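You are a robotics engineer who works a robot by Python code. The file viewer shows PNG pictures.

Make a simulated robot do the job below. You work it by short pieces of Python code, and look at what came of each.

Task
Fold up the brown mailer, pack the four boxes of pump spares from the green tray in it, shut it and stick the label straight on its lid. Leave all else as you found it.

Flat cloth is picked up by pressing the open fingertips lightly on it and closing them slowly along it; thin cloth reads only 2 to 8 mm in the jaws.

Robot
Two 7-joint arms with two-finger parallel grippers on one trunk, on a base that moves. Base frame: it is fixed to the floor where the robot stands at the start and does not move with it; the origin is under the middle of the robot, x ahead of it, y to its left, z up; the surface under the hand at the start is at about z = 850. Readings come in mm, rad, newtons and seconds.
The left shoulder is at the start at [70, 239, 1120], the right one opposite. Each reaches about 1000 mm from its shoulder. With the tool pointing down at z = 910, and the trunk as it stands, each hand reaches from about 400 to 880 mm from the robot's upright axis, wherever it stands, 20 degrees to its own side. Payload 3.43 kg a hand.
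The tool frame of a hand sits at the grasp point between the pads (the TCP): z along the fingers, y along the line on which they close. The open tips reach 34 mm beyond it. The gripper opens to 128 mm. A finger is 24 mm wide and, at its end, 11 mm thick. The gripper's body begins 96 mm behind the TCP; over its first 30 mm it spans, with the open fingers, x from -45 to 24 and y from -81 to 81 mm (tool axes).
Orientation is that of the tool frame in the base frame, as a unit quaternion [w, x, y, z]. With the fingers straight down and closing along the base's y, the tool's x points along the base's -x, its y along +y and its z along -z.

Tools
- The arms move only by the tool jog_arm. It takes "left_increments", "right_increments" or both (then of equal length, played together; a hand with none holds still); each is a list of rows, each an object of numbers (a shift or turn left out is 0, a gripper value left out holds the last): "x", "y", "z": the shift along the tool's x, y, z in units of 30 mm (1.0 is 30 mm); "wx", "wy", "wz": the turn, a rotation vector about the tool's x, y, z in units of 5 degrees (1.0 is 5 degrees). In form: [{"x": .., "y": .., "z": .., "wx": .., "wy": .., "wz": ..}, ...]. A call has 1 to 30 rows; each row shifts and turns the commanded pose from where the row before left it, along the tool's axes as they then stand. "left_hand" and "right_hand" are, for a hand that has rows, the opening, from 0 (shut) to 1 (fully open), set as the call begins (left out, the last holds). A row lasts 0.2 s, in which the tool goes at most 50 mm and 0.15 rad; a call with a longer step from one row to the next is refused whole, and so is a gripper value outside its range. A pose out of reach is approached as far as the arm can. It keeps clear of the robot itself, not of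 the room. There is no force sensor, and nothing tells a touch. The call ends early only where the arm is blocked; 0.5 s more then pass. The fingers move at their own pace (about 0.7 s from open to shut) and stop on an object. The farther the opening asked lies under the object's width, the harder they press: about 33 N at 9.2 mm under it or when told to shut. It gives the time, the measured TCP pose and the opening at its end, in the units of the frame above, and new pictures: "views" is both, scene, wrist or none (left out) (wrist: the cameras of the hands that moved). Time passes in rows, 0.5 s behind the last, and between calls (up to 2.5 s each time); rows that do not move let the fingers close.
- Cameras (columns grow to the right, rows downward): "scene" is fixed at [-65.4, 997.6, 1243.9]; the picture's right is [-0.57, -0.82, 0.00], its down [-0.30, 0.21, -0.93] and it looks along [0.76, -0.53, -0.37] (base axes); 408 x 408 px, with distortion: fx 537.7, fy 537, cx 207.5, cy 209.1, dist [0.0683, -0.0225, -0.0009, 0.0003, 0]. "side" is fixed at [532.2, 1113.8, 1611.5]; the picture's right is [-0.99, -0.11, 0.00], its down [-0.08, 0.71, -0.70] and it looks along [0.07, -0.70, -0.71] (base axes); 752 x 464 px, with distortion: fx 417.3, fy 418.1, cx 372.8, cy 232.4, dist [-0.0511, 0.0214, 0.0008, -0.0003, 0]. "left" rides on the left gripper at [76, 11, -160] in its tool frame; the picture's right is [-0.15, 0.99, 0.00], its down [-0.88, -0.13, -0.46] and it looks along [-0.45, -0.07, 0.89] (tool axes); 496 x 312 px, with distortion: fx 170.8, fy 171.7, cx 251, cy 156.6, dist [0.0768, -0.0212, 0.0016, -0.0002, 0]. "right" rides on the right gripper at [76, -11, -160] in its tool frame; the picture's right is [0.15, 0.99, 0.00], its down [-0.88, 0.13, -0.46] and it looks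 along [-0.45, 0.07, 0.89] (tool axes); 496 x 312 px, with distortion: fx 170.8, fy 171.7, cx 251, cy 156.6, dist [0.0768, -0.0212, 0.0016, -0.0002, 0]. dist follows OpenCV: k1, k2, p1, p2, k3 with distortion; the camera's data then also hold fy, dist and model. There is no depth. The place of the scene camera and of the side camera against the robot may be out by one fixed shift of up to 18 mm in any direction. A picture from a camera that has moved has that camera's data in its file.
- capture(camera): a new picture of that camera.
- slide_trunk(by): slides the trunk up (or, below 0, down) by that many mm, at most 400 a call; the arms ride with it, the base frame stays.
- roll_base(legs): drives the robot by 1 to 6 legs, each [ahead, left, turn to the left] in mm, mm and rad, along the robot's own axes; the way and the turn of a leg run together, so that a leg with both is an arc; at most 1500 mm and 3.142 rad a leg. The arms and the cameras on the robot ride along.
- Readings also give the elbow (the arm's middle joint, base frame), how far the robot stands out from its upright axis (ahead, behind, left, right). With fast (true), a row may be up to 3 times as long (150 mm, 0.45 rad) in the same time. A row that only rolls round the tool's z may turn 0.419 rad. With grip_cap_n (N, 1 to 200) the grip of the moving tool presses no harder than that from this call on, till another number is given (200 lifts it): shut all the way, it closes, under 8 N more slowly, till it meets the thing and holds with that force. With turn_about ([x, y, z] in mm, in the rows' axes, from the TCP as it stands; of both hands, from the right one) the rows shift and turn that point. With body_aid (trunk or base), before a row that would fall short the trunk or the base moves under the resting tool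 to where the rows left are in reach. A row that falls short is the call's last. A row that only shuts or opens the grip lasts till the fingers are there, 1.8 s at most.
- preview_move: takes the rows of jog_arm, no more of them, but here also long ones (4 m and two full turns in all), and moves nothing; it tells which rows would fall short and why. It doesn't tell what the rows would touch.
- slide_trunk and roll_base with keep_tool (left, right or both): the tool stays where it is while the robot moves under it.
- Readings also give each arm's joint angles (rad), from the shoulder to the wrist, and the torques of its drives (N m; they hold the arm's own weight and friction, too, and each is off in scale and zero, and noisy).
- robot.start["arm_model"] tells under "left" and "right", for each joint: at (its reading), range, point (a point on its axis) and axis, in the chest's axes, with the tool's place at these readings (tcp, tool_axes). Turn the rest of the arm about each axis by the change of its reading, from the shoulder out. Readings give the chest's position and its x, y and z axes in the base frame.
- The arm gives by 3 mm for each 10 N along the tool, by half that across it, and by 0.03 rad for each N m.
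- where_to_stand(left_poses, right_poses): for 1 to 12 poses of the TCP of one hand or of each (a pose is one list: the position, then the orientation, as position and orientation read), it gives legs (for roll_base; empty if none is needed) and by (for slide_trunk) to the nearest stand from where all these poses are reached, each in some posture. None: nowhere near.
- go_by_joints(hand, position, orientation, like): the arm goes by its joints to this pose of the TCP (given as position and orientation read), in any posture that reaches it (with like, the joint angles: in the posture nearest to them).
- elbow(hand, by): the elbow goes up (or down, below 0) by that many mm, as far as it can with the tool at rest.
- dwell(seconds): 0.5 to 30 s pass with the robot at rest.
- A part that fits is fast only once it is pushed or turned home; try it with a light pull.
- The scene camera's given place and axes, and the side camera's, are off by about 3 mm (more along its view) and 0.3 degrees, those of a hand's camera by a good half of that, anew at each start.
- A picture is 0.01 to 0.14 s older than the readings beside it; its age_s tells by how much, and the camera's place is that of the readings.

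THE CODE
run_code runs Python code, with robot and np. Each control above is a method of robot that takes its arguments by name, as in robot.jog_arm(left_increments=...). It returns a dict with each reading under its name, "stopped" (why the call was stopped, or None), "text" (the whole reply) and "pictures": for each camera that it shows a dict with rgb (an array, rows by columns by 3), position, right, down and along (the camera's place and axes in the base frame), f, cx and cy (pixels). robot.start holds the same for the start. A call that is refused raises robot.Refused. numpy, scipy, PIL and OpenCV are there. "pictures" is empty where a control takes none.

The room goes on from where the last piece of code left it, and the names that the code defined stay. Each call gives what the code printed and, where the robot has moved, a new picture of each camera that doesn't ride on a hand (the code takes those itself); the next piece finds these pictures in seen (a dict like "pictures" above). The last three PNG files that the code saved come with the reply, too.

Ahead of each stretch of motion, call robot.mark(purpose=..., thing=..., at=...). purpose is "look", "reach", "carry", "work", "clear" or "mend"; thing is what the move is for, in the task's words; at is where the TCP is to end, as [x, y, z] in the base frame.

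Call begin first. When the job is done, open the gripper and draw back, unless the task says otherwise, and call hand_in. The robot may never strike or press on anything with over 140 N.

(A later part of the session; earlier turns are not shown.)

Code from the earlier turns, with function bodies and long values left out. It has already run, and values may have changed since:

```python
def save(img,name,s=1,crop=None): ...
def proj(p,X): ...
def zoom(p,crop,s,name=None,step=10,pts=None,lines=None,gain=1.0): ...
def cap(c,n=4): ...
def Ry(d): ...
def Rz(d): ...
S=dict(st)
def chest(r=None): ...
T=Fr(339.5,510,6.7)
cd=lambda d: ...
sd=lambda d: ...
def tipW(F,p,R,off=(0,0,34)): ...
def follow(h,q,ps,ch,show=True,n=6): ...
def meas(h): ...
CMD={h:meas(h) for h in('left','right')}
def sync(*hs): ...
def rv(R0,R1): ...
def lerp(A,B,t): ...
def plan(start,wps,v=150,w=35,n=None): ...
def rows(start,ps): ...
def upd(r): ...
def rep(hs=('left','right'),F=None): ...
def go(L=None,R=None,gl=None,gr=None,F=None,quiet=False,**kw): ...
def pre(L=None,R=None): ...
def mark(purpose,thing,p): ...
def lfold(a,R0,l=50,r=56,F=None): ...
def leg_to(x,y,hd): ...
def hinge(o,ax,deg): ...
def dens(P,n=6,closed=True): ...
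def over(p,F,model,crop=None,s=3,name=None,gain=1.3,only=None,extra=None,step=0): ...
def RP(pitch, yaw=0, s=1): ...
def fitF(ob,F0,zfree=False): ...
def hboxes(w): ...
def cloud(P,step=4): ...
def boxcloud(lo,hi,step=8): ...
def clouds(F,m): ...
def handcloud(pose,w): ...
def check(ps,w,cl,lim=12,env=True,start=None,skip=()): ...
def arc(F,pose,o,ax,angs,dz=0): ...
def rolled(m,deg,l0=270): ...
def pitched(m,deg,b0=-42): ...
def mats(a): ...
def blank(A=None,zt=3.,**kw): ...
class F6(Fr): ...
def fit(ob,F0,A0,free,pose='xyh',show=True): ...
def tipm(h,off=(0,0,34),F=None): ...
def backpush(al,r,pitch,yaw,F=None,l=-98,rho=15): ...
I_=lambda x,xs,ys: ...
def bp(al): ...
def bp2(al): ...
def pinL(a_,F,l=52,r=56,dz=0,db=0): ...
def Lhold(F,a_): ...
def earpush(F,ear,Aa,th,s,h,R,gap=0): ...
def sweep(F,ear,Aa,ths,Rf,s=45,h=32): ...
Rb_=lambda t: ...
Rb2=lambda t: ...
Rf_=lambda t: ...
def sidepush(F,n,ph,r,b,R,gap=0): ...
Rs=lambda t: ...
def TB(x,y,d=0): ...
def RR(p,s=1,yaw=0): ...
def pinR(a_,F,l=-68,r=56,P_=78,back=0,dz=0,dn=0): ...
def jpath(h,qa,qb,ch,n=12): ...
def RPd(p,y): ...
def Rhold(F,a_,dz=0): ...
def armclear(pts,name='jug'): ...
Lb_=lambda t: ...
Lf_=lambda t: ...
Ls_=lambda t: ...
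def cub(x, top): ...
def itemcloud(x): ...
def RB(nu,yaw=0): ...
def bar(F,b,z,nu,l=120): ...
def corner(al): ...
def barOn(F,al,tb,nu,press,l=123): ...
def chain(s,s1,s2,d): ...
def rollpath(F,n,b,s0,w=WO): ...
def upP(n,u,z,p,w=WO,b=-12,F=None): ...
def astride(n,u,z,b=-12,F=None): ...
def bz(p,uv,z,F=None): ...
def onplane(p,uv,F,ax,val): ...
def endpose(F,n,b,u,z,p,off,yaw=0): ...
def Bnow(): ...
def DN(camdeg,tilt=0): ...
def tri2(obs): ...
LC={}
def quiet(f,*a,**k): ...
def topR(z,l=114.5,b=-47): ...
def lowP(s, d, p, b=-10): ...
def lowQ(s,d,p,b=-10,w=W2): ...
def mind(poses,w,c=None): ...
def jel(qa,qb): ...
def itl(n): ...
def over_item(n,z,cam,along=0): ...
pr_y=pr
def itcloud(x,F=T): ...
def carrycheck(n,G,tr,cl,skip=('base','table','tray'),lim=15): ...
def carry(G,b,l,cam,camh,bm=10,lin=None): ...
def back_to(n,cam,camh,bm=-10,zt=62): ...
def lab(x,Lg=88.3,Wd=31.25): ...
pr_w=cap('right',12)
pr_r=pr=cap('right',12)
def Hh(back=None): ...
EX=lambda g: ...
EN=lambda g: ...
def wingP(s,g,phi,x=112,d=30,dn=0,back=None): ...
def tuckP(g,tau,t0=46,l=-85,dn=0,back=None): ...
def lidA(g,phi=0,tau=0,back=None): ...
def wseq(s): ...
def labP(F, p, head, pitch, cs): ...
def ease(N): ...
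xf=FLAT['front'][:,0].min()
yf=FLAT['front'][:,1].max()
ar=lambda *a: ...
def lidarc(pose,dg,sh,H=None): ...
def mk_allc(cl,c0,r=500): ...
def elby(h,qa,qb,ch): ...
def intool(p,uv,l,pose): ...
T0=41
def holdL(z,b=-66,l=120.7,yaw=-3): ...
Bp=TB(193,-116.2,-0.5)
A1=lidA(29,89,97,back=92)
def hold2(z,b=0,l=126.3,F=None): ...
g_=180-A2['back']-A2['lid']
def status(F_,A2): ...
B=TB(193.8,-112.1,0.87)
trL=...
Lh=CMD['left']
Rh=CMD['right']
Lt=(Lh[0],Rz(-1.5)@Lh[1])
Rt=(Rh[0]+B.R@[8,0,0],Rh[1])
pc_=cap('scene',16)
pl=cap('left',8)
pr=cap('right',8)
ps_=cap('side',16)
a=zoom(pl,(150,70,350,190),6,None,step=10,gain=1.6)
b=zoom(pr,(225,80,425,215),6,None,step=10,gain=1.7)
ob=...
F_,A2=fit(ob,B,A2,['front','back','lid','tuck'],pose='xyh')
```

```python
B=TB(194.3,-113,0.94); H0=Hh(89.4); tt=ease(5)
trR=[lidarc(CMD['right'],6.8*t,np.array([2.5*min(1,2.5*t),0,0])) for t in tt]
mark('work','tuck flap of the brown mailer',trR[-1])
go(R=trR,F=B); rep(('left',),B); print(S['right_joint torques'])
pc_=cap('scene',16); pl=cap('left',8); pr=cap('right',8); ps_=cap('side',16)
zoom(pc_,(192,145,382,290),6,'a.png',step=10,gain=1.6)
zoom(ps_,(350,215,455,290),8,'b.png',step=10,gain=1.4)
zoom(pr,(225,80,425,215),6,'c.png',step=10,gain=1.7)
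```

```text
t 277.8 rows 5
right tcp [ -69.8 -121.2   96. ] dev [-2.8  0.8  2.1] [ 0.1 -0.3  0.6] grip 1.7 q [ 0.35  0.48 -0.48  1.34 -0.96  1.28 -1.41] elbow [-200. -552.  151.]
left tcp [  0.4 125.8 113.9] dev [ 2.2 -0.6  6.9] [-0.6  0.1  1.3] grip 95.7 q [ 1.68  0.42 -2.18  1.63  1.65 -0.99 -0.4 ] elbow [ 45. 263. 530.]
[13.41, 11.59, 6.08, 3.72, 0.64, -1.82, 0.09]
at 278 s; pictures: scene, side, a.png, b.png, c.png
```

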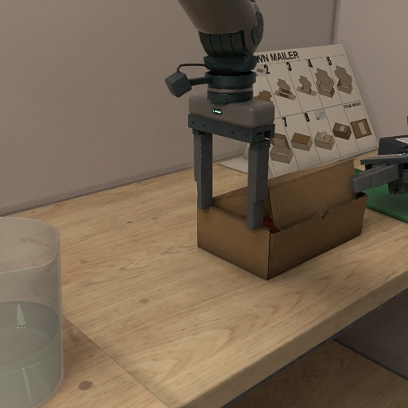

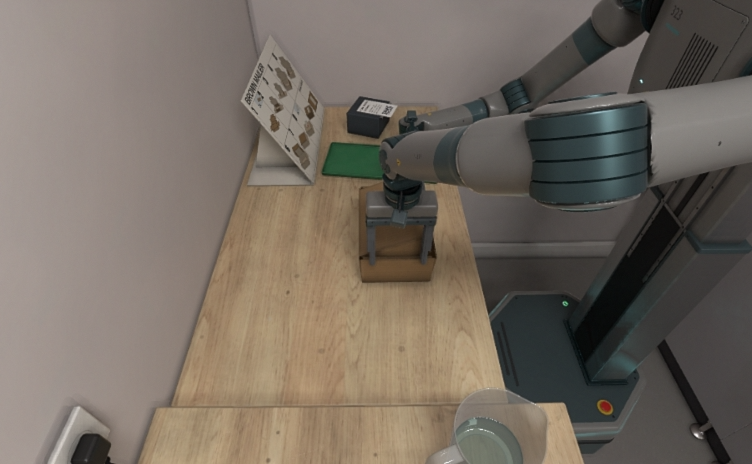

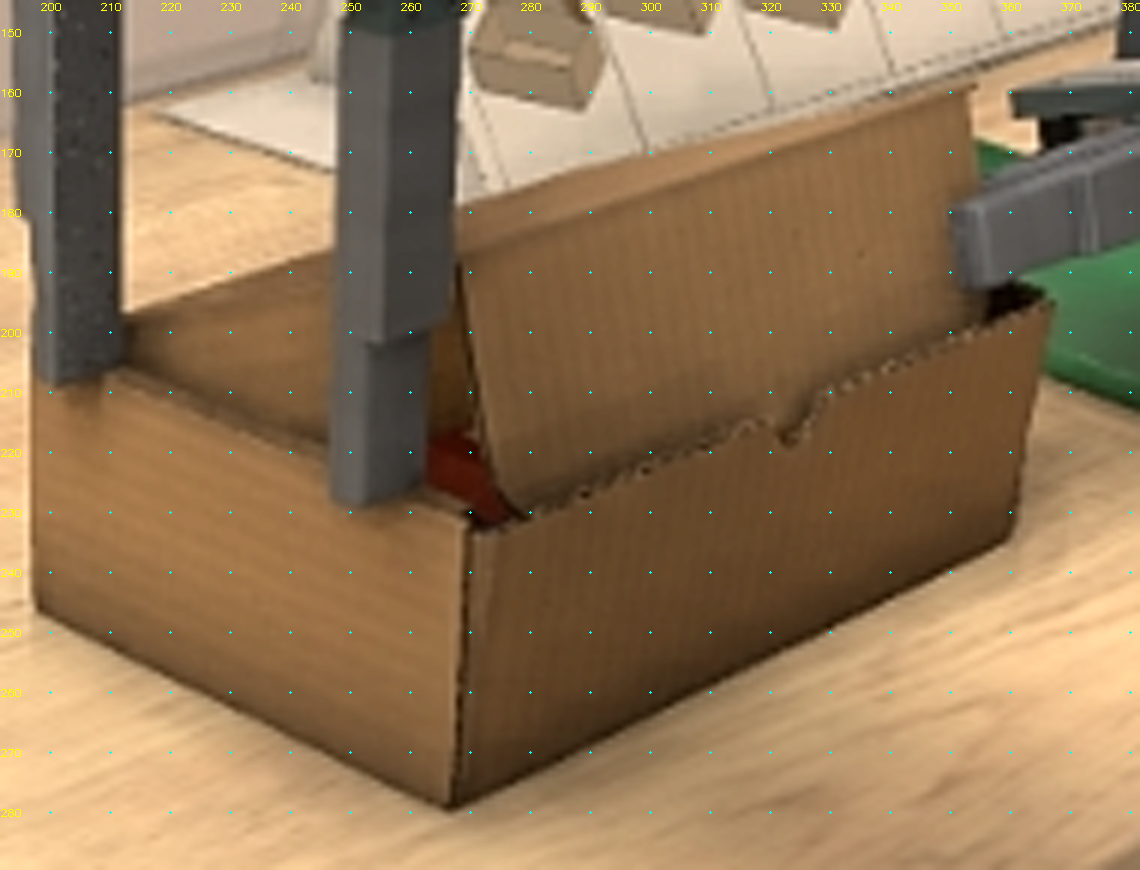

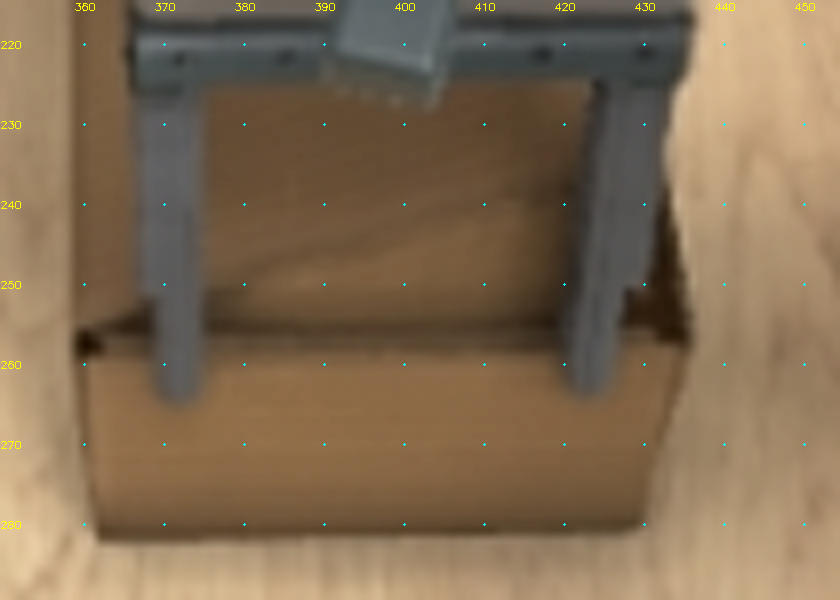

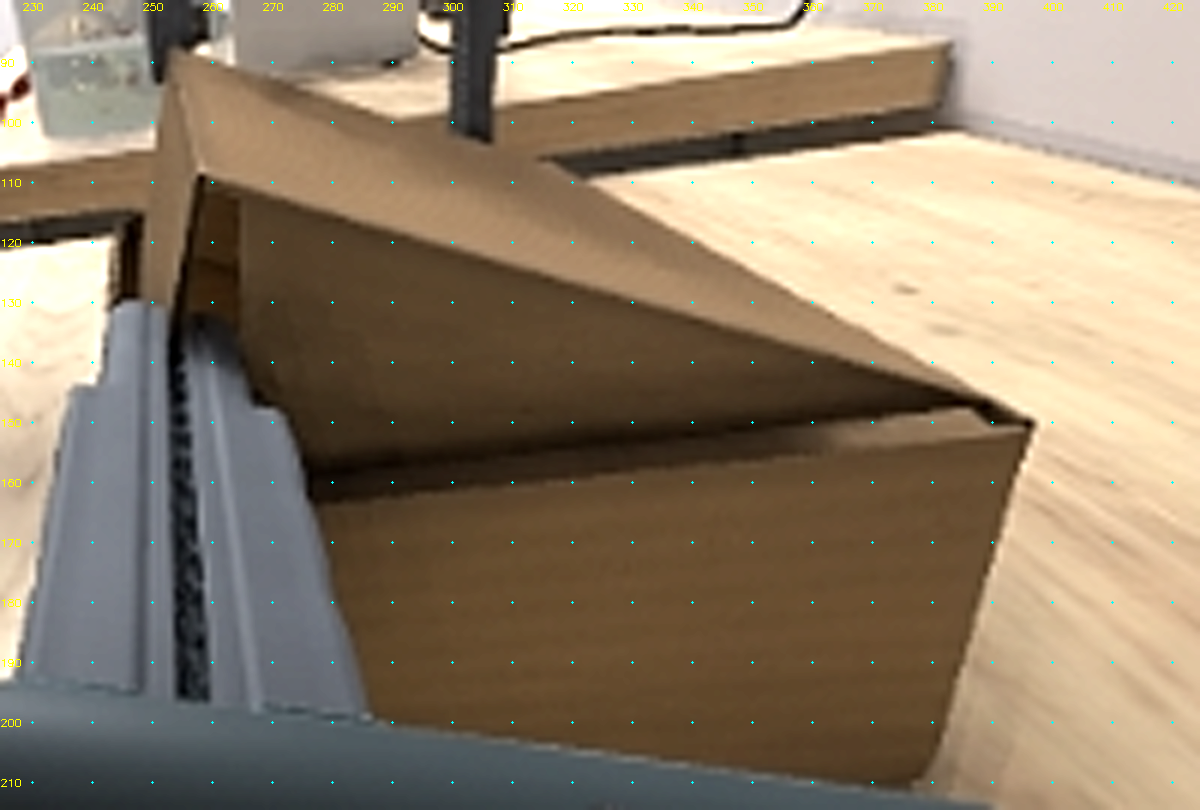

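```python
Cc=B.l(meas('right')[0]+meas('right')[1]@[T0,0,34]); g_=np.degrees(np.arcsin((Cc[2]-78.5)/148.5)); hb=Cc[0]+148.5*cd(g_); print(Cc.round(1),g_,hb)
def pressL(g,hb,x=124,dz=0,l=5,tilt=0):
    p=np.array([hb,l,78.5])+x*EX(g)-1.5*EN(g)+[0,0,dz]; return tipW(B,p,Ry(-tilt)@DN(90),off=(0,-57,34))
tgt=pressL(g_,hb-1,dz=3); print(B.l(tgt[0]).round(1))
wp=[(hold2(140,8,127),dict(v=140,r=10)),(pressL(g_,hb-1,dz=16,l=12),dict(v=170,r=8)),(tgt,dict(v=60))]
trL=plan(CMD['left'],wp); print(len(trL))
A1=lidA(g_,89,97,back=np.degrees(np.arccos((hb-76.5)/77))); cl=clouds(B,blank(A1,zt=0.)); cl['R']=handcloud(meas('right'),2)
out=check(trL[1:-2],96,{k:cl[k] for k in('lid','wL','tuck','R')},lim=14)
o_=follow('left',np.array(S['left_joint angles']),[w_[0] for w_ in wp]+[pressL(0,hb)],chest())
Rt=(CMD['right'][0]+B.R@[-4,0,0],CMD['right'][1])
assert max(x[1] for x in o_)<1 and min([v_[0] for v_ in out.values()]+[99])>2 and pre(L=trL)
mark('reach','lid of the brown mailer',tgt)
go(L=trL,R=plan(CMD['right'],[Rt],n=2),F=B); print(tipm('left',(0,-57,34)),S['right_joint torques'])
pc_=cap('scene',16); pl=cap('left',8); pr=cap('right',8); ps_=cap('side',16)
zoom(pc_,(192,135,382,290),6,'a.png',step=10,gain=1.6)
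zoom(pr,(225,60,425,215),6,'c.png',step=10,gain=1.7)
```

```text
[-58.6 -87.6 135.8] 22.68859001787198 78.42663342317252
[ 20.6   5.  164.7]
8
close: {'tip-/lid': (3.2, 0.5), 'tip-/wL': (1.7, 0.5), 'tip-/tuck': (10.6, 0.5)}
  left 0.0 0.43 [ 1.65  0.49 -1.97  1.64  1.62 -1.21 -0.43] elbow [ 35. 284. 528.]
  left 0.0 0.62 [ 1.57  0.26 -1.84  1.46  1.61 -1.3  -0.36] elbow [ 65. 189. 503.]
  left 0.0 0.65 [ 1.52  0.25 -1.79  1.44  1.55 -1.33 -0.36] elbow [ 65. 185. 481.]
  left 0.0 0.65 [ 1.42  0.25 -1.77  1.42  1.46 -1.31 -0.35] elbow [ 60. 184. 440.]
Traceback (most recent call last):
  File "code199", line 11, in <module>
    assert max(x[1] for x in o_)<1 and min([v_[0] for v_ in out.values()]+[99])>2 and pre(L=trL)
           ^^^^^^^^^^^^^^^^^^^^^^^^^^^^^^^^^^^^^^^^^^^^^^^^^^^^^^^^^^^^^^^^^^^^^^^^^^^^^^^^^^^^^
AssertionError
at 278 s; pictures: none, as the robot has not moved
```

```python
wp=[(hold2(143,8,131),dict(v=140,r=10)),(pressL(g_,hb-1,dz=16,l=12),dict(v=170,r=8)),(tgt,dict(v=60))]
trL=plan(CMD['left'],wp); print(len(trL))
out=check([meas('left')]+trL[1:-2],96,{k:cl[k] for k in('lid','wL','tuck','R')},lim=14)
assert min([v_[0] for v_ in out.values()]+[99])>1.5 and pre(L=trL)
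mark('reach','lid of the brown mailer',tgt)
go(L=trL,R=plan(CMD['right'],[Rt],n=2),F=B); print(tipm('left',(0,-57,34)),S['right_joint torques'])
pc_=cap('scene',16); pl=cap('left',8); pr=cap('right',8); ps_=cap('side',16)
zoom(pc_,(192,135,382,290),6,'a.png',step=10,gain=1.6)
zoom(pr,(225,60,425,215),6,'c.png',step=10,gain=1.7)
```

```text
9
close: {'tip+/lid': (5.7, 0.5), 'tip-/lid': (4.1, 2.5), 'fin-/lid': (6.3, 0.5), 'tip+/wL': (5.2, 0.5), 'tip-/wL': (4.0, 0.5), 'fin-/wL': (4.8, 0.5), 'tip-/tuck': (10.1, 2.5), 'fin-/tuck': (10.9, 0.5)}
preview: every row is in reach
t 279.9 rows 9
left tcp [ 22.9   4.9 166.5] dev [ 2.3 -0.1  1.8] [ 0.   0.2 -0.1] grip 96.4 q [ 1.7   0.18 -2.08  1.46  1.77 -1.1  -0.36] elbow [ 70. 165. 552.]
right tcp [ -71.  -122.2   95.8] dev [-0.  -0.1  1.9] [ 0.5  0.3 -0.1] grip 1.7 q [ 0.32  0.48 -0.47  1.35 -0.96  1.26 -1.41] elbow [-206. -551.  155.]
[-34.2   5.  132.7] [11.65, 12.95, 3.62, 5.37, 0.35, 0.28, 0.01]
at 280 s; pictures: scene, side, a.png, c.png
```

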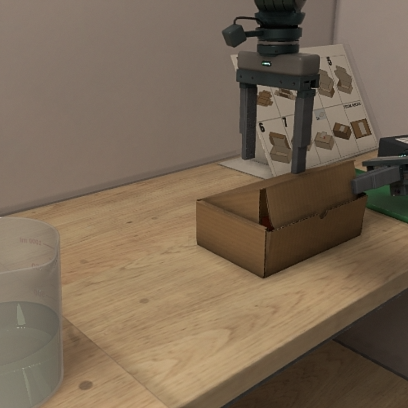

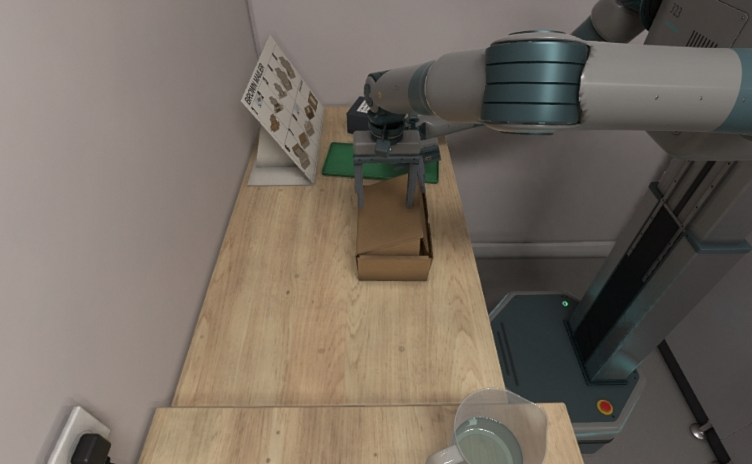

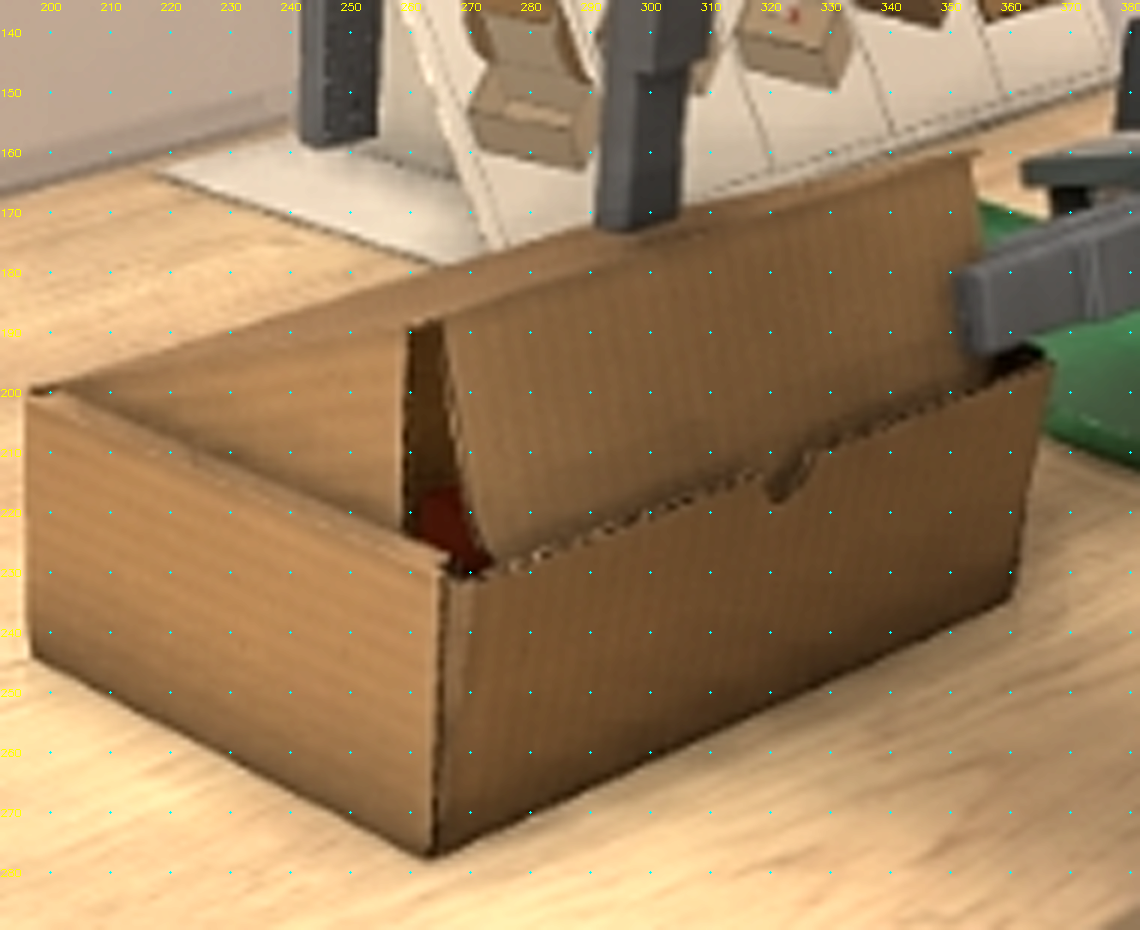

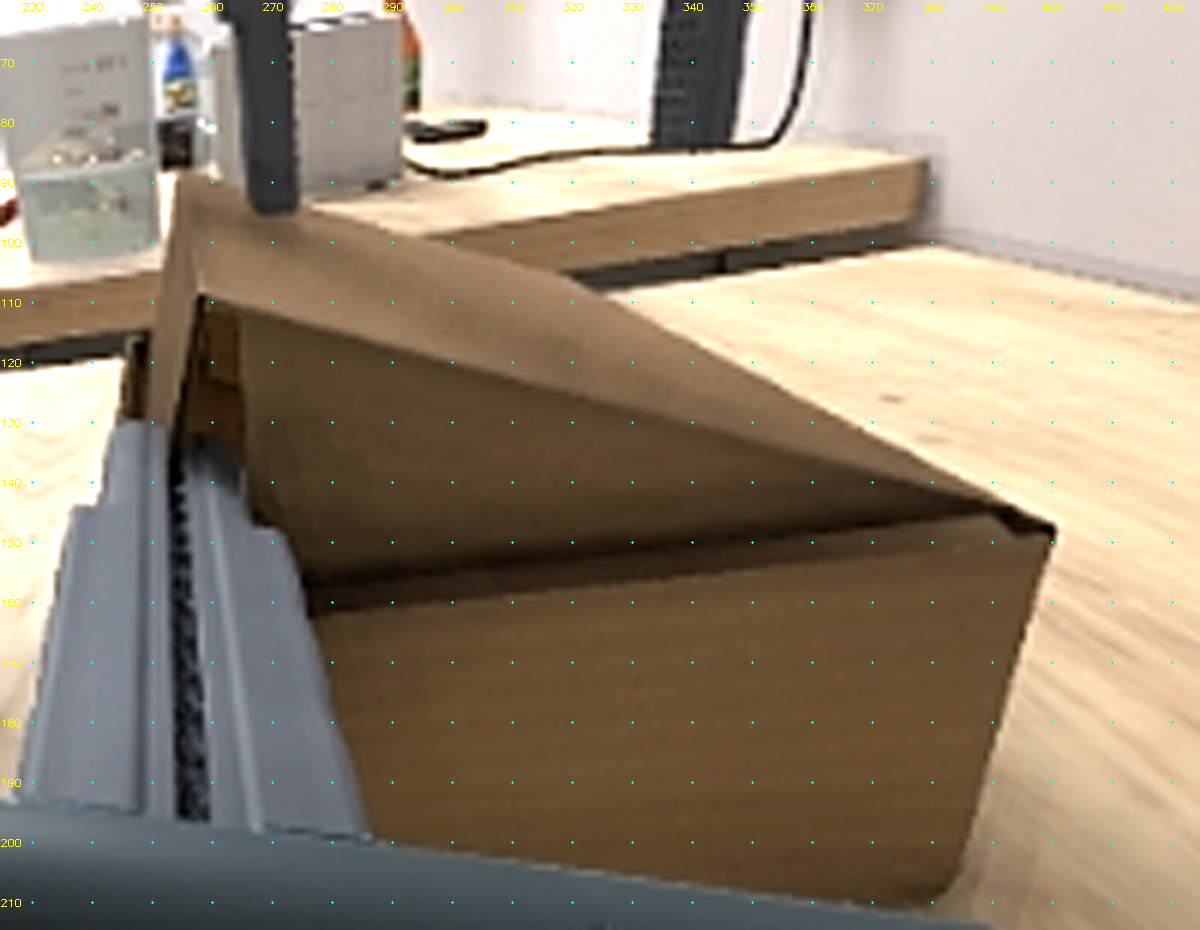

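```python
Lt=(CMD['left'][0]+[0,0,-7.5],CMD['left'][1])
mark('work','lid of the brown mailer',Lt)
go(L=plan(CMD['left'],[Lt],n=2),F=B); rep(('right',),B); print(tipm('left',(0,-57,34)))
P0=CMD['right']; out_=-P0[1][:,1]; print((B.R.T@out_).round(2))
assert (B.R.T@out_)[0]<-.8
R1=(P0[0]+out_*3.5+[0,0,1.5],P0[1]); R2=(R1[0]-P0[1][:,2]*55+[0,0,6],P0[1])
mark('clear','tuck flap of the brown mailer',R2)
go(R=[R1,R1]+plan(R1,[R2],v=90),gr=10/128,F=B); rep(('left',),B)
pc_=cap('scene',16); pl=cap('left',8); pr=cap('right',8); ps_=cap('side',16)
zoom(pc_,(192,135,382,290),6,'a.png',step=10,gain=1.6)
zoom(ps_,(345,160,455,290),7,'b.png',step=10,gain=1.4)
zoom(pr,(200,60,400,215),6,'c.png',step=10,gain=1.7)
```

```text
t 280.7 rows 2
left tcp [ 22.2   4.2 159.9] dev [ 1.6 -0.8  2.7] [-0.   0.6 -0.3] grip 96.3 q [ 1.68  0.18 -2.08  1.44  1.77 -1.11 -0.38] elbow [ 72. 164. 545.]
right tcp [ -70.  -122.9   95.1] dev [ 1.  -0.9  1.2] [ 0.4  0.1 -0.4] grip 1.8 q [ 0.33  0.48 -0.47  1.35 -0.96  1.26 -1.42] elbow [-206. -551.  155.]
[-35.1   4.5 126.5]
[-0.96  0.03  0.26]
t 283.4 rows 7
right tcp [ -75.9 -177.3  102.3] dev [ 0.1 -0.4  0.2] [-0.   0.2  0.1] grip 9.6 q [ 0.32  0.56 -0.43  1.34 -0.91  1.34 -1.43] elbow [-211. -580.  168.]
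left tcp [ 21.5   2.9 157.5] dev [ 0.9 -2.1  0.3] [-0.1  0.3  0.1] grip 96.6 q [ 1.68  0.18 -2.08  1.45  1.76 -1.1  -0.36] elbow [ 75. 162. 543.]
at 283 s; pictures: scene, side, a.png, b.png, c.png
```

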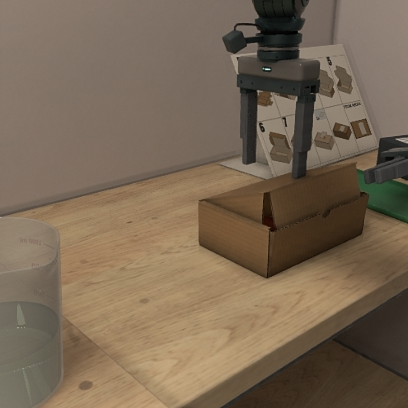

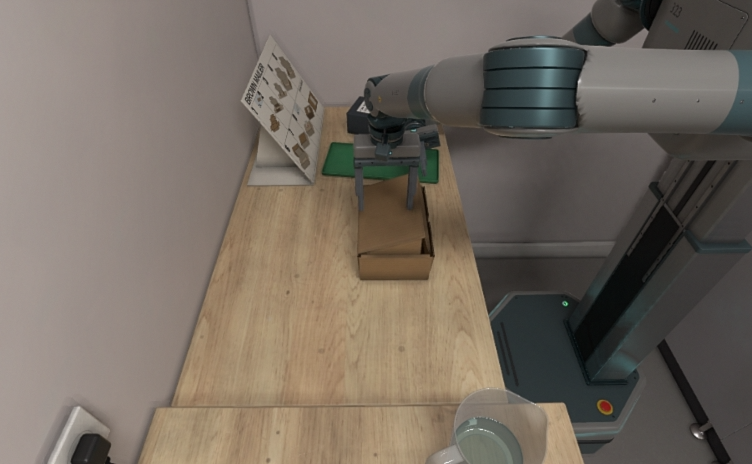

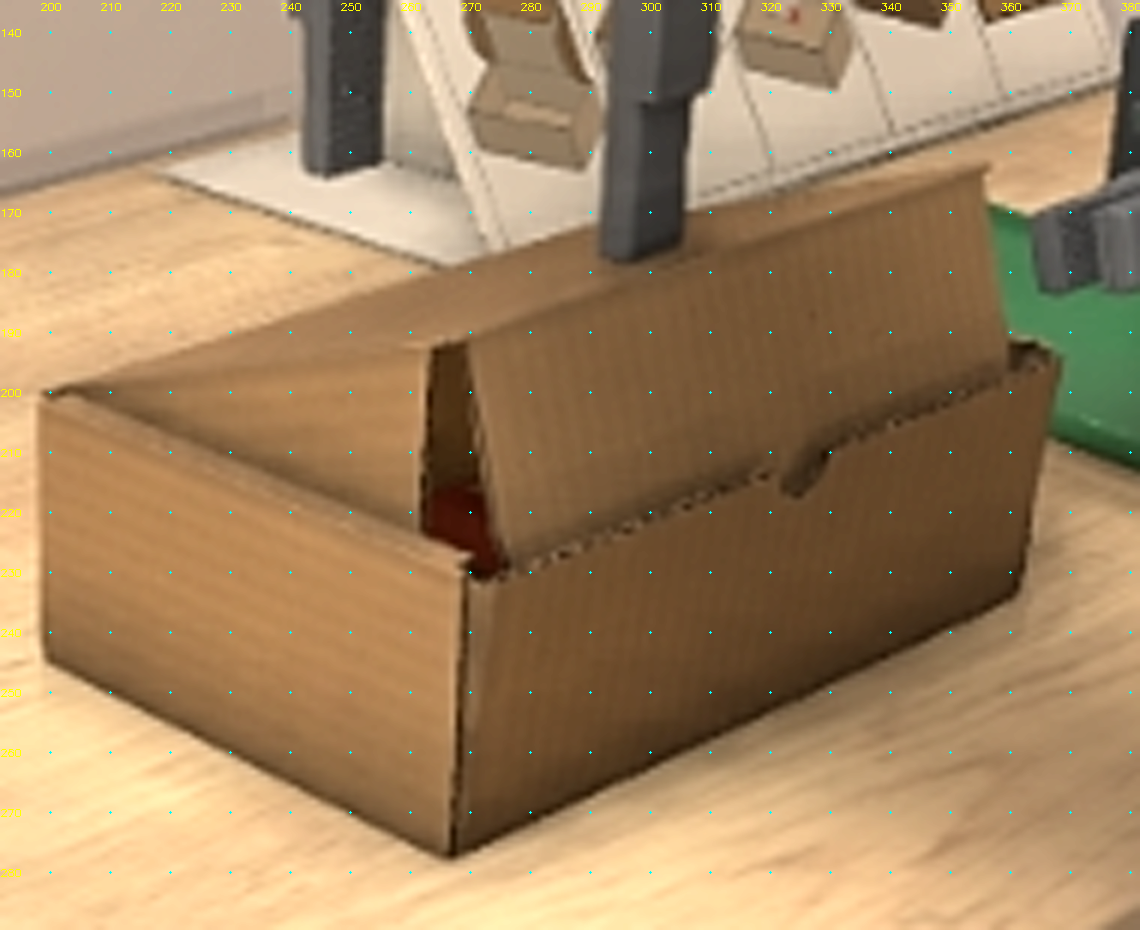

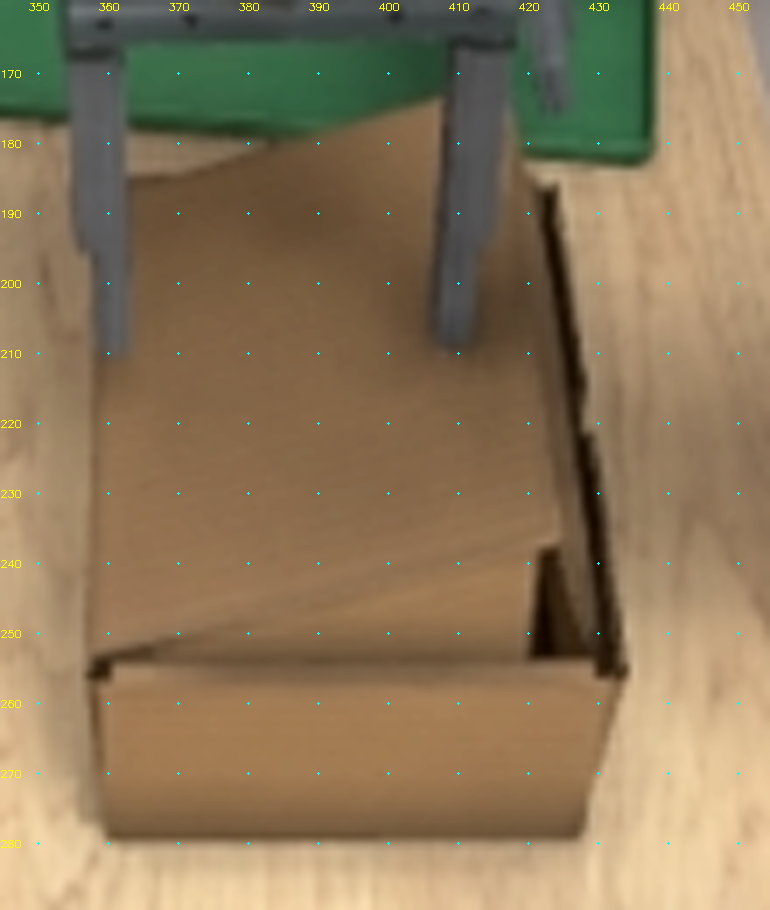

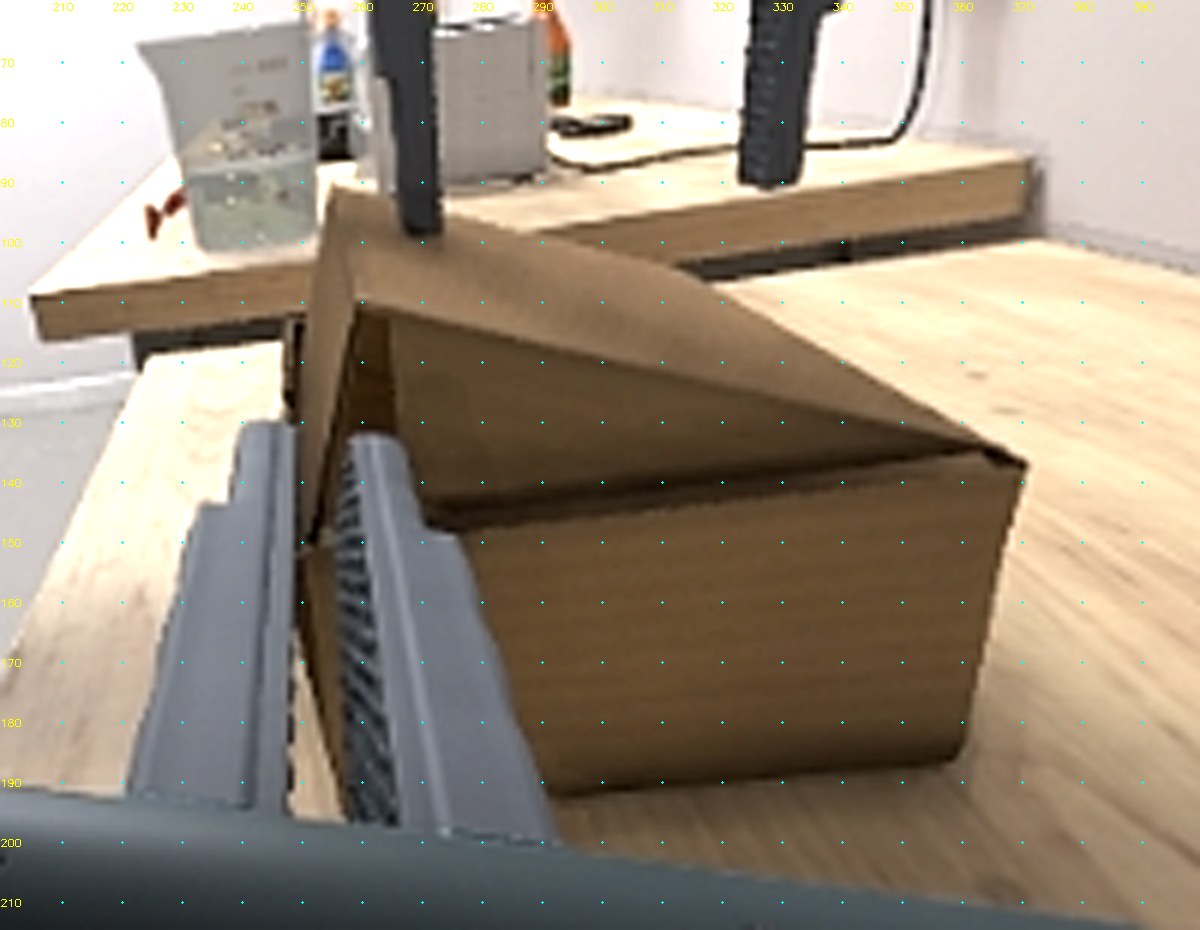

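```python
e0=B.l(CMD['left'][0]+CMD['left'][1]@[0,-57,34]); print(e0)
Hn=np.array([80.,0,78.5]); v0=e0-Hn; r0=np.hypot(v0[0],v0[2]); a0=np.degrees(np.arctan2(v0[2],-v0[0])); print(r0,a0)
tt=ease(9); trL=[]
for t in tt:
    a_=a0+(-0.9-a0)*t; trL.append(tipW(B,(Hn[0]-r0*cd(a_)-2*t,e0[1]-2*t,78.5+r0*sd(a_)),Ry(-2.5*t)@DN(90),off=(0,-57,34)))
print(B.l(trL[-1][0]+trL[-1][1]@[0,-57,34]).round(1),B.l(trL[-1][0]+trL[-1][1]@[0,53,34]).round(1))
mark('work','lid of the brown mailer',trL[-1])
go(L=trL,F=B); print(tipm('left',(0,-57,34)),tipm('left',(0,53,34)),S['left_joint torques'])
pc_=cap('scene',16); pl=cap('left',8); pr=cap('right',8); ps_=cap('side',16)
zoom(pc_,(192,150,382,290),6,'a.png',step=10,gain=1.6)
zoom(ps_,(345,160,455,290),7,'b.png',step=10,gain=1.4)
zoom(pr,(200,70,400,215),6,'c.png',step=10,gain=1.7)
```

```text
[-36.39903332   5.         123.21348992]
124.69174447045047 21.013764802224056
[-46.7   3.   76.5] [63.2  3.  81.3]
t 285.8 rows 9
left tcp [ 10.2   2.2 113.6] dev [ 1.4 -0.8  0.6] [ 0.3  0.3 -0.1] grip 96.3 q [ 1.65  0.16 -2.15  1.49  1.66 -1.01 -0.26] elbow [ 72. 159. 522.]
[-45.4   2.5  77.4] [64.5  2.3 81.7] [25.84, 0.74, 7.71, 0.15, 0.65, 0.58, 0.31]
at 286 s; pictures: scene, side, a.png, b.png, c.png
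```

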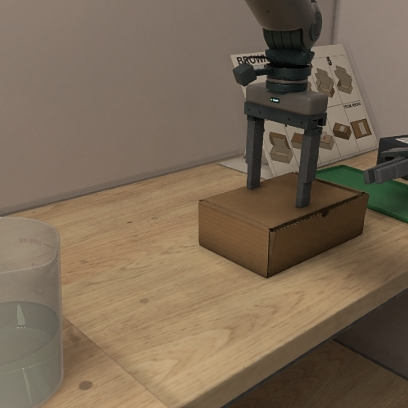

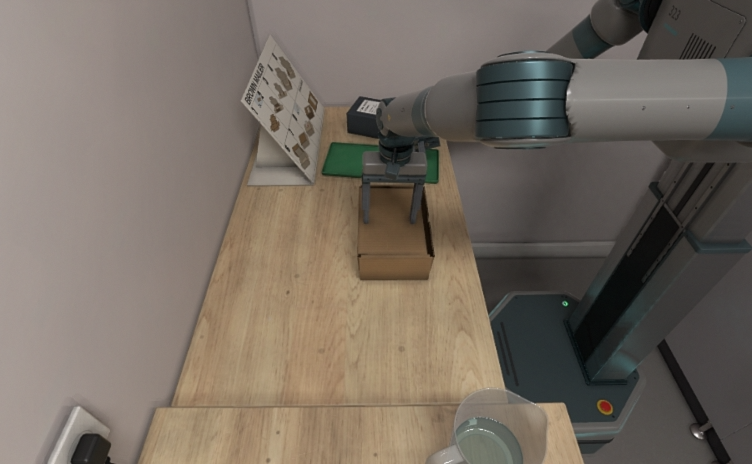

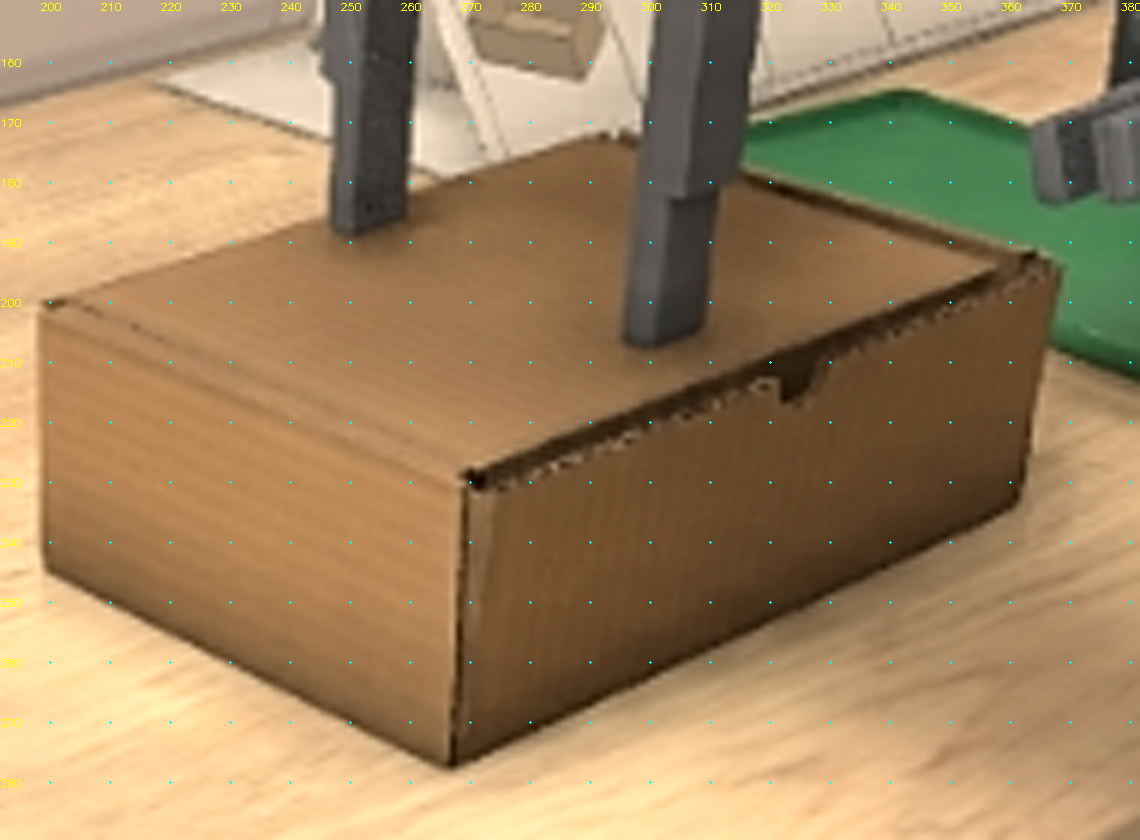

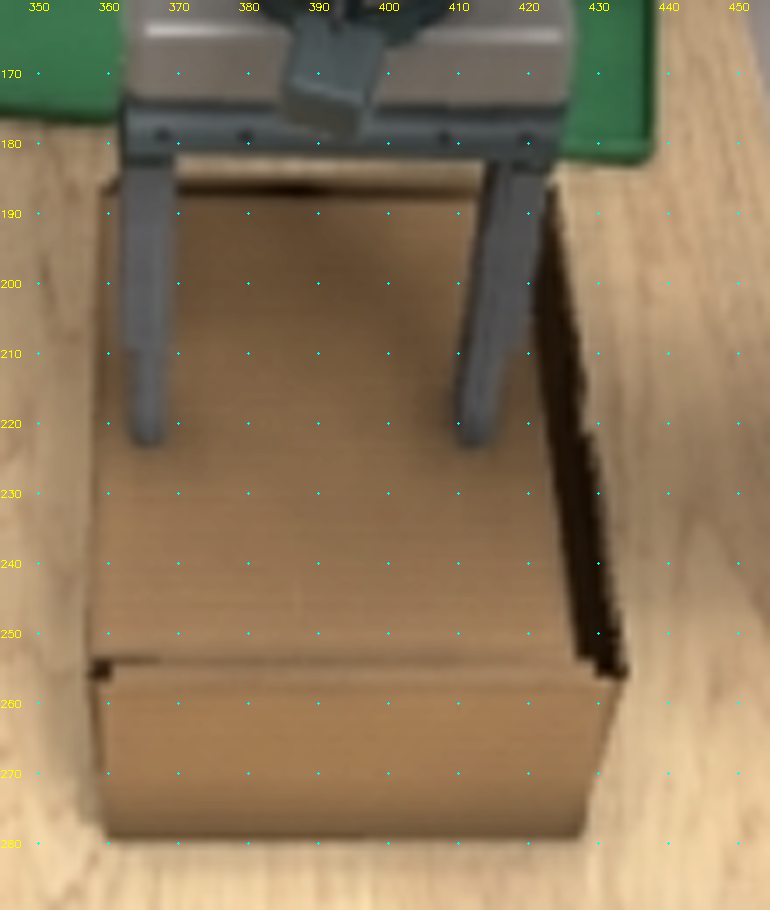

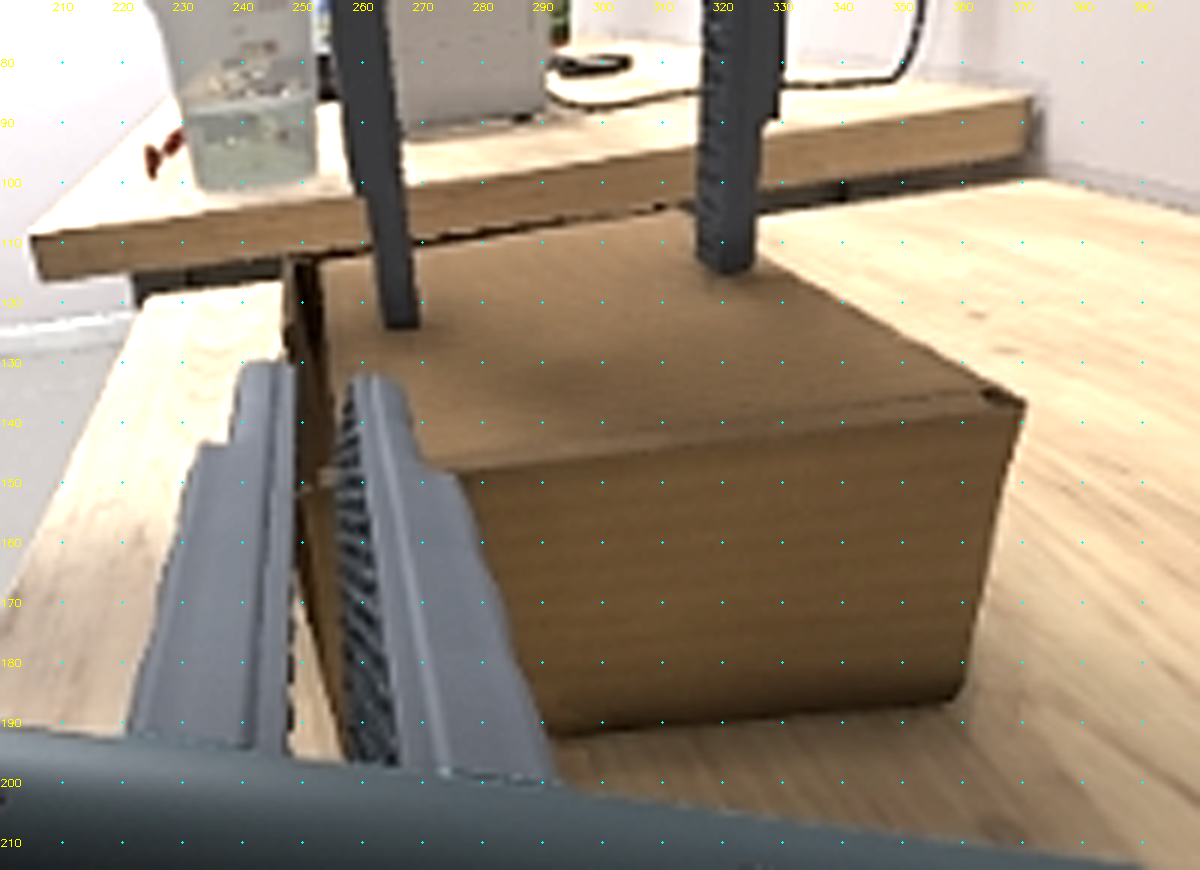

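```python
Lq=T.w(np.array([LC[k] for k in('fr','fl','bl','br')]))
zoom(pr_w,(0,0,200,230),5,'a.png',step=10,lines=[proj(pr_w,dens(Lq))],gain=1.1)
zoom(pr_r,(0,40,190,230),6,'b.png',step=10,lines=[proj(pr_r,dens(Lq))],gain=1.1)
zoom(pr_y,(60,0,400,60),4,'c.png',step=10,lines=[proj(pr_y,dens(Lq))],gain=1.1)
```

```text
at 286 s; pictures: a.png, b.png, c.png
```

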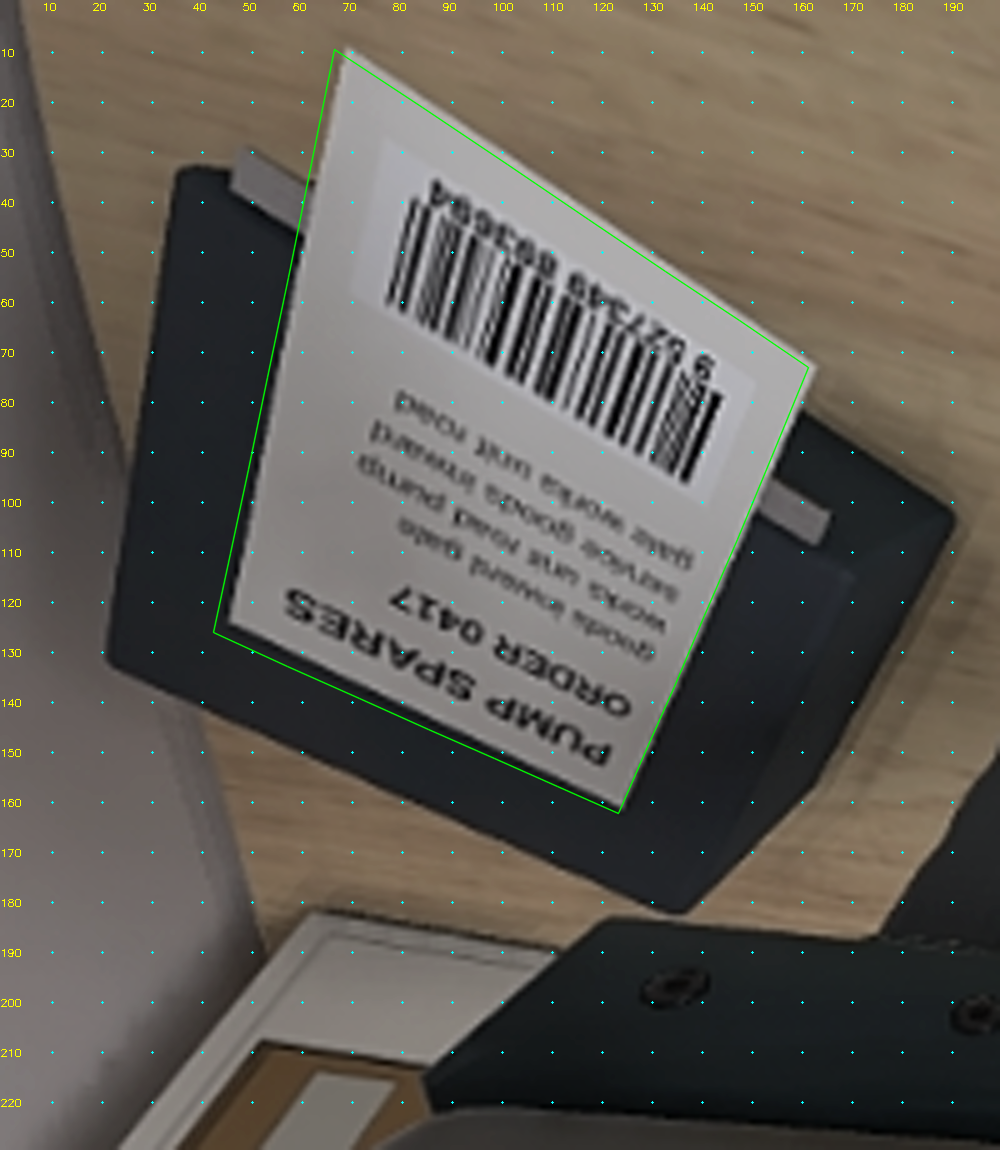

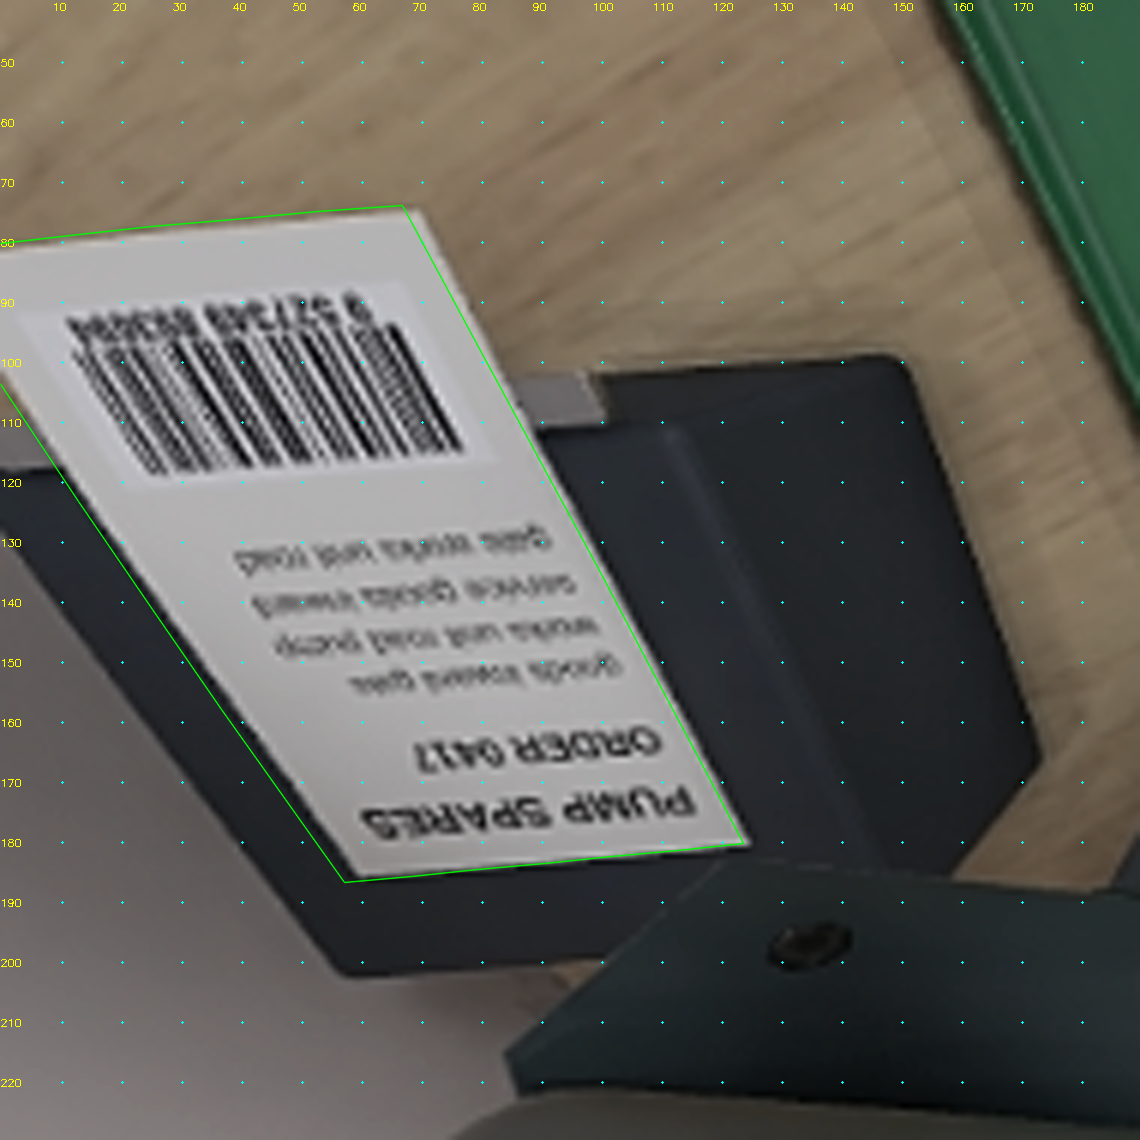

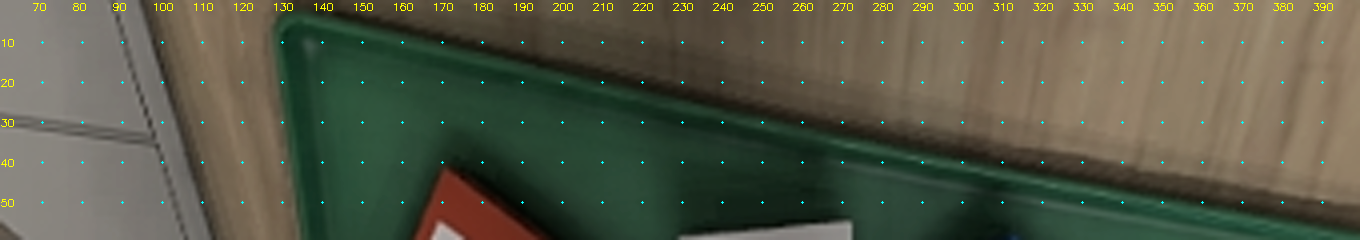

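```python
import inspect
sc=cap('scene'); sd_=cap('side'); pl=cap('left'); pr=cap('right')
save(sc['rgb'],'a_scene.png',2); save(sd_['rgb'],'a_side.png',2); save(np.vstack([pl['rgb'],pr['rgb']]),'a_hands.png',2)
rep(F=T)
print(labP(T,np.array([188,-619,73.]),-19.7,14,-1))
```

```text
left tcp [ 204.5 -110.6  113.6] dev [ 1.5 -0.8  0.6] [ 0.3  0.3 -0.1] grip 96.3 q [ 1.65  0.16 -2.15  1.49  1.66 -1.01 -0.26] elbow [ 72. 159. 522.]
right tcp [ 121.7 -291.6  102.2] dev [ 0.5 -0.4  0.1] [-0.   0.1 -0.2] grip 9.6 q [ 0.32  0.56 -0.43  1.35 -0.91  1.33 -1.42] elbow [-212. -582.  163.]
(array([566.29074665, -75.4173859 , 931.22534445]), array([[-2.24951054e-01, -2.35721453e-01,  9.45427110e-01],
       [-9.74370065e-01,  5.44205855e-02, -2.18269047e-01],
       [ 1.34293629e-17, -9.70295726e-01, -2.41921896e-01]]))
at 286 s; pictures: a_scene.png, a_side.png, a_hands.png
```

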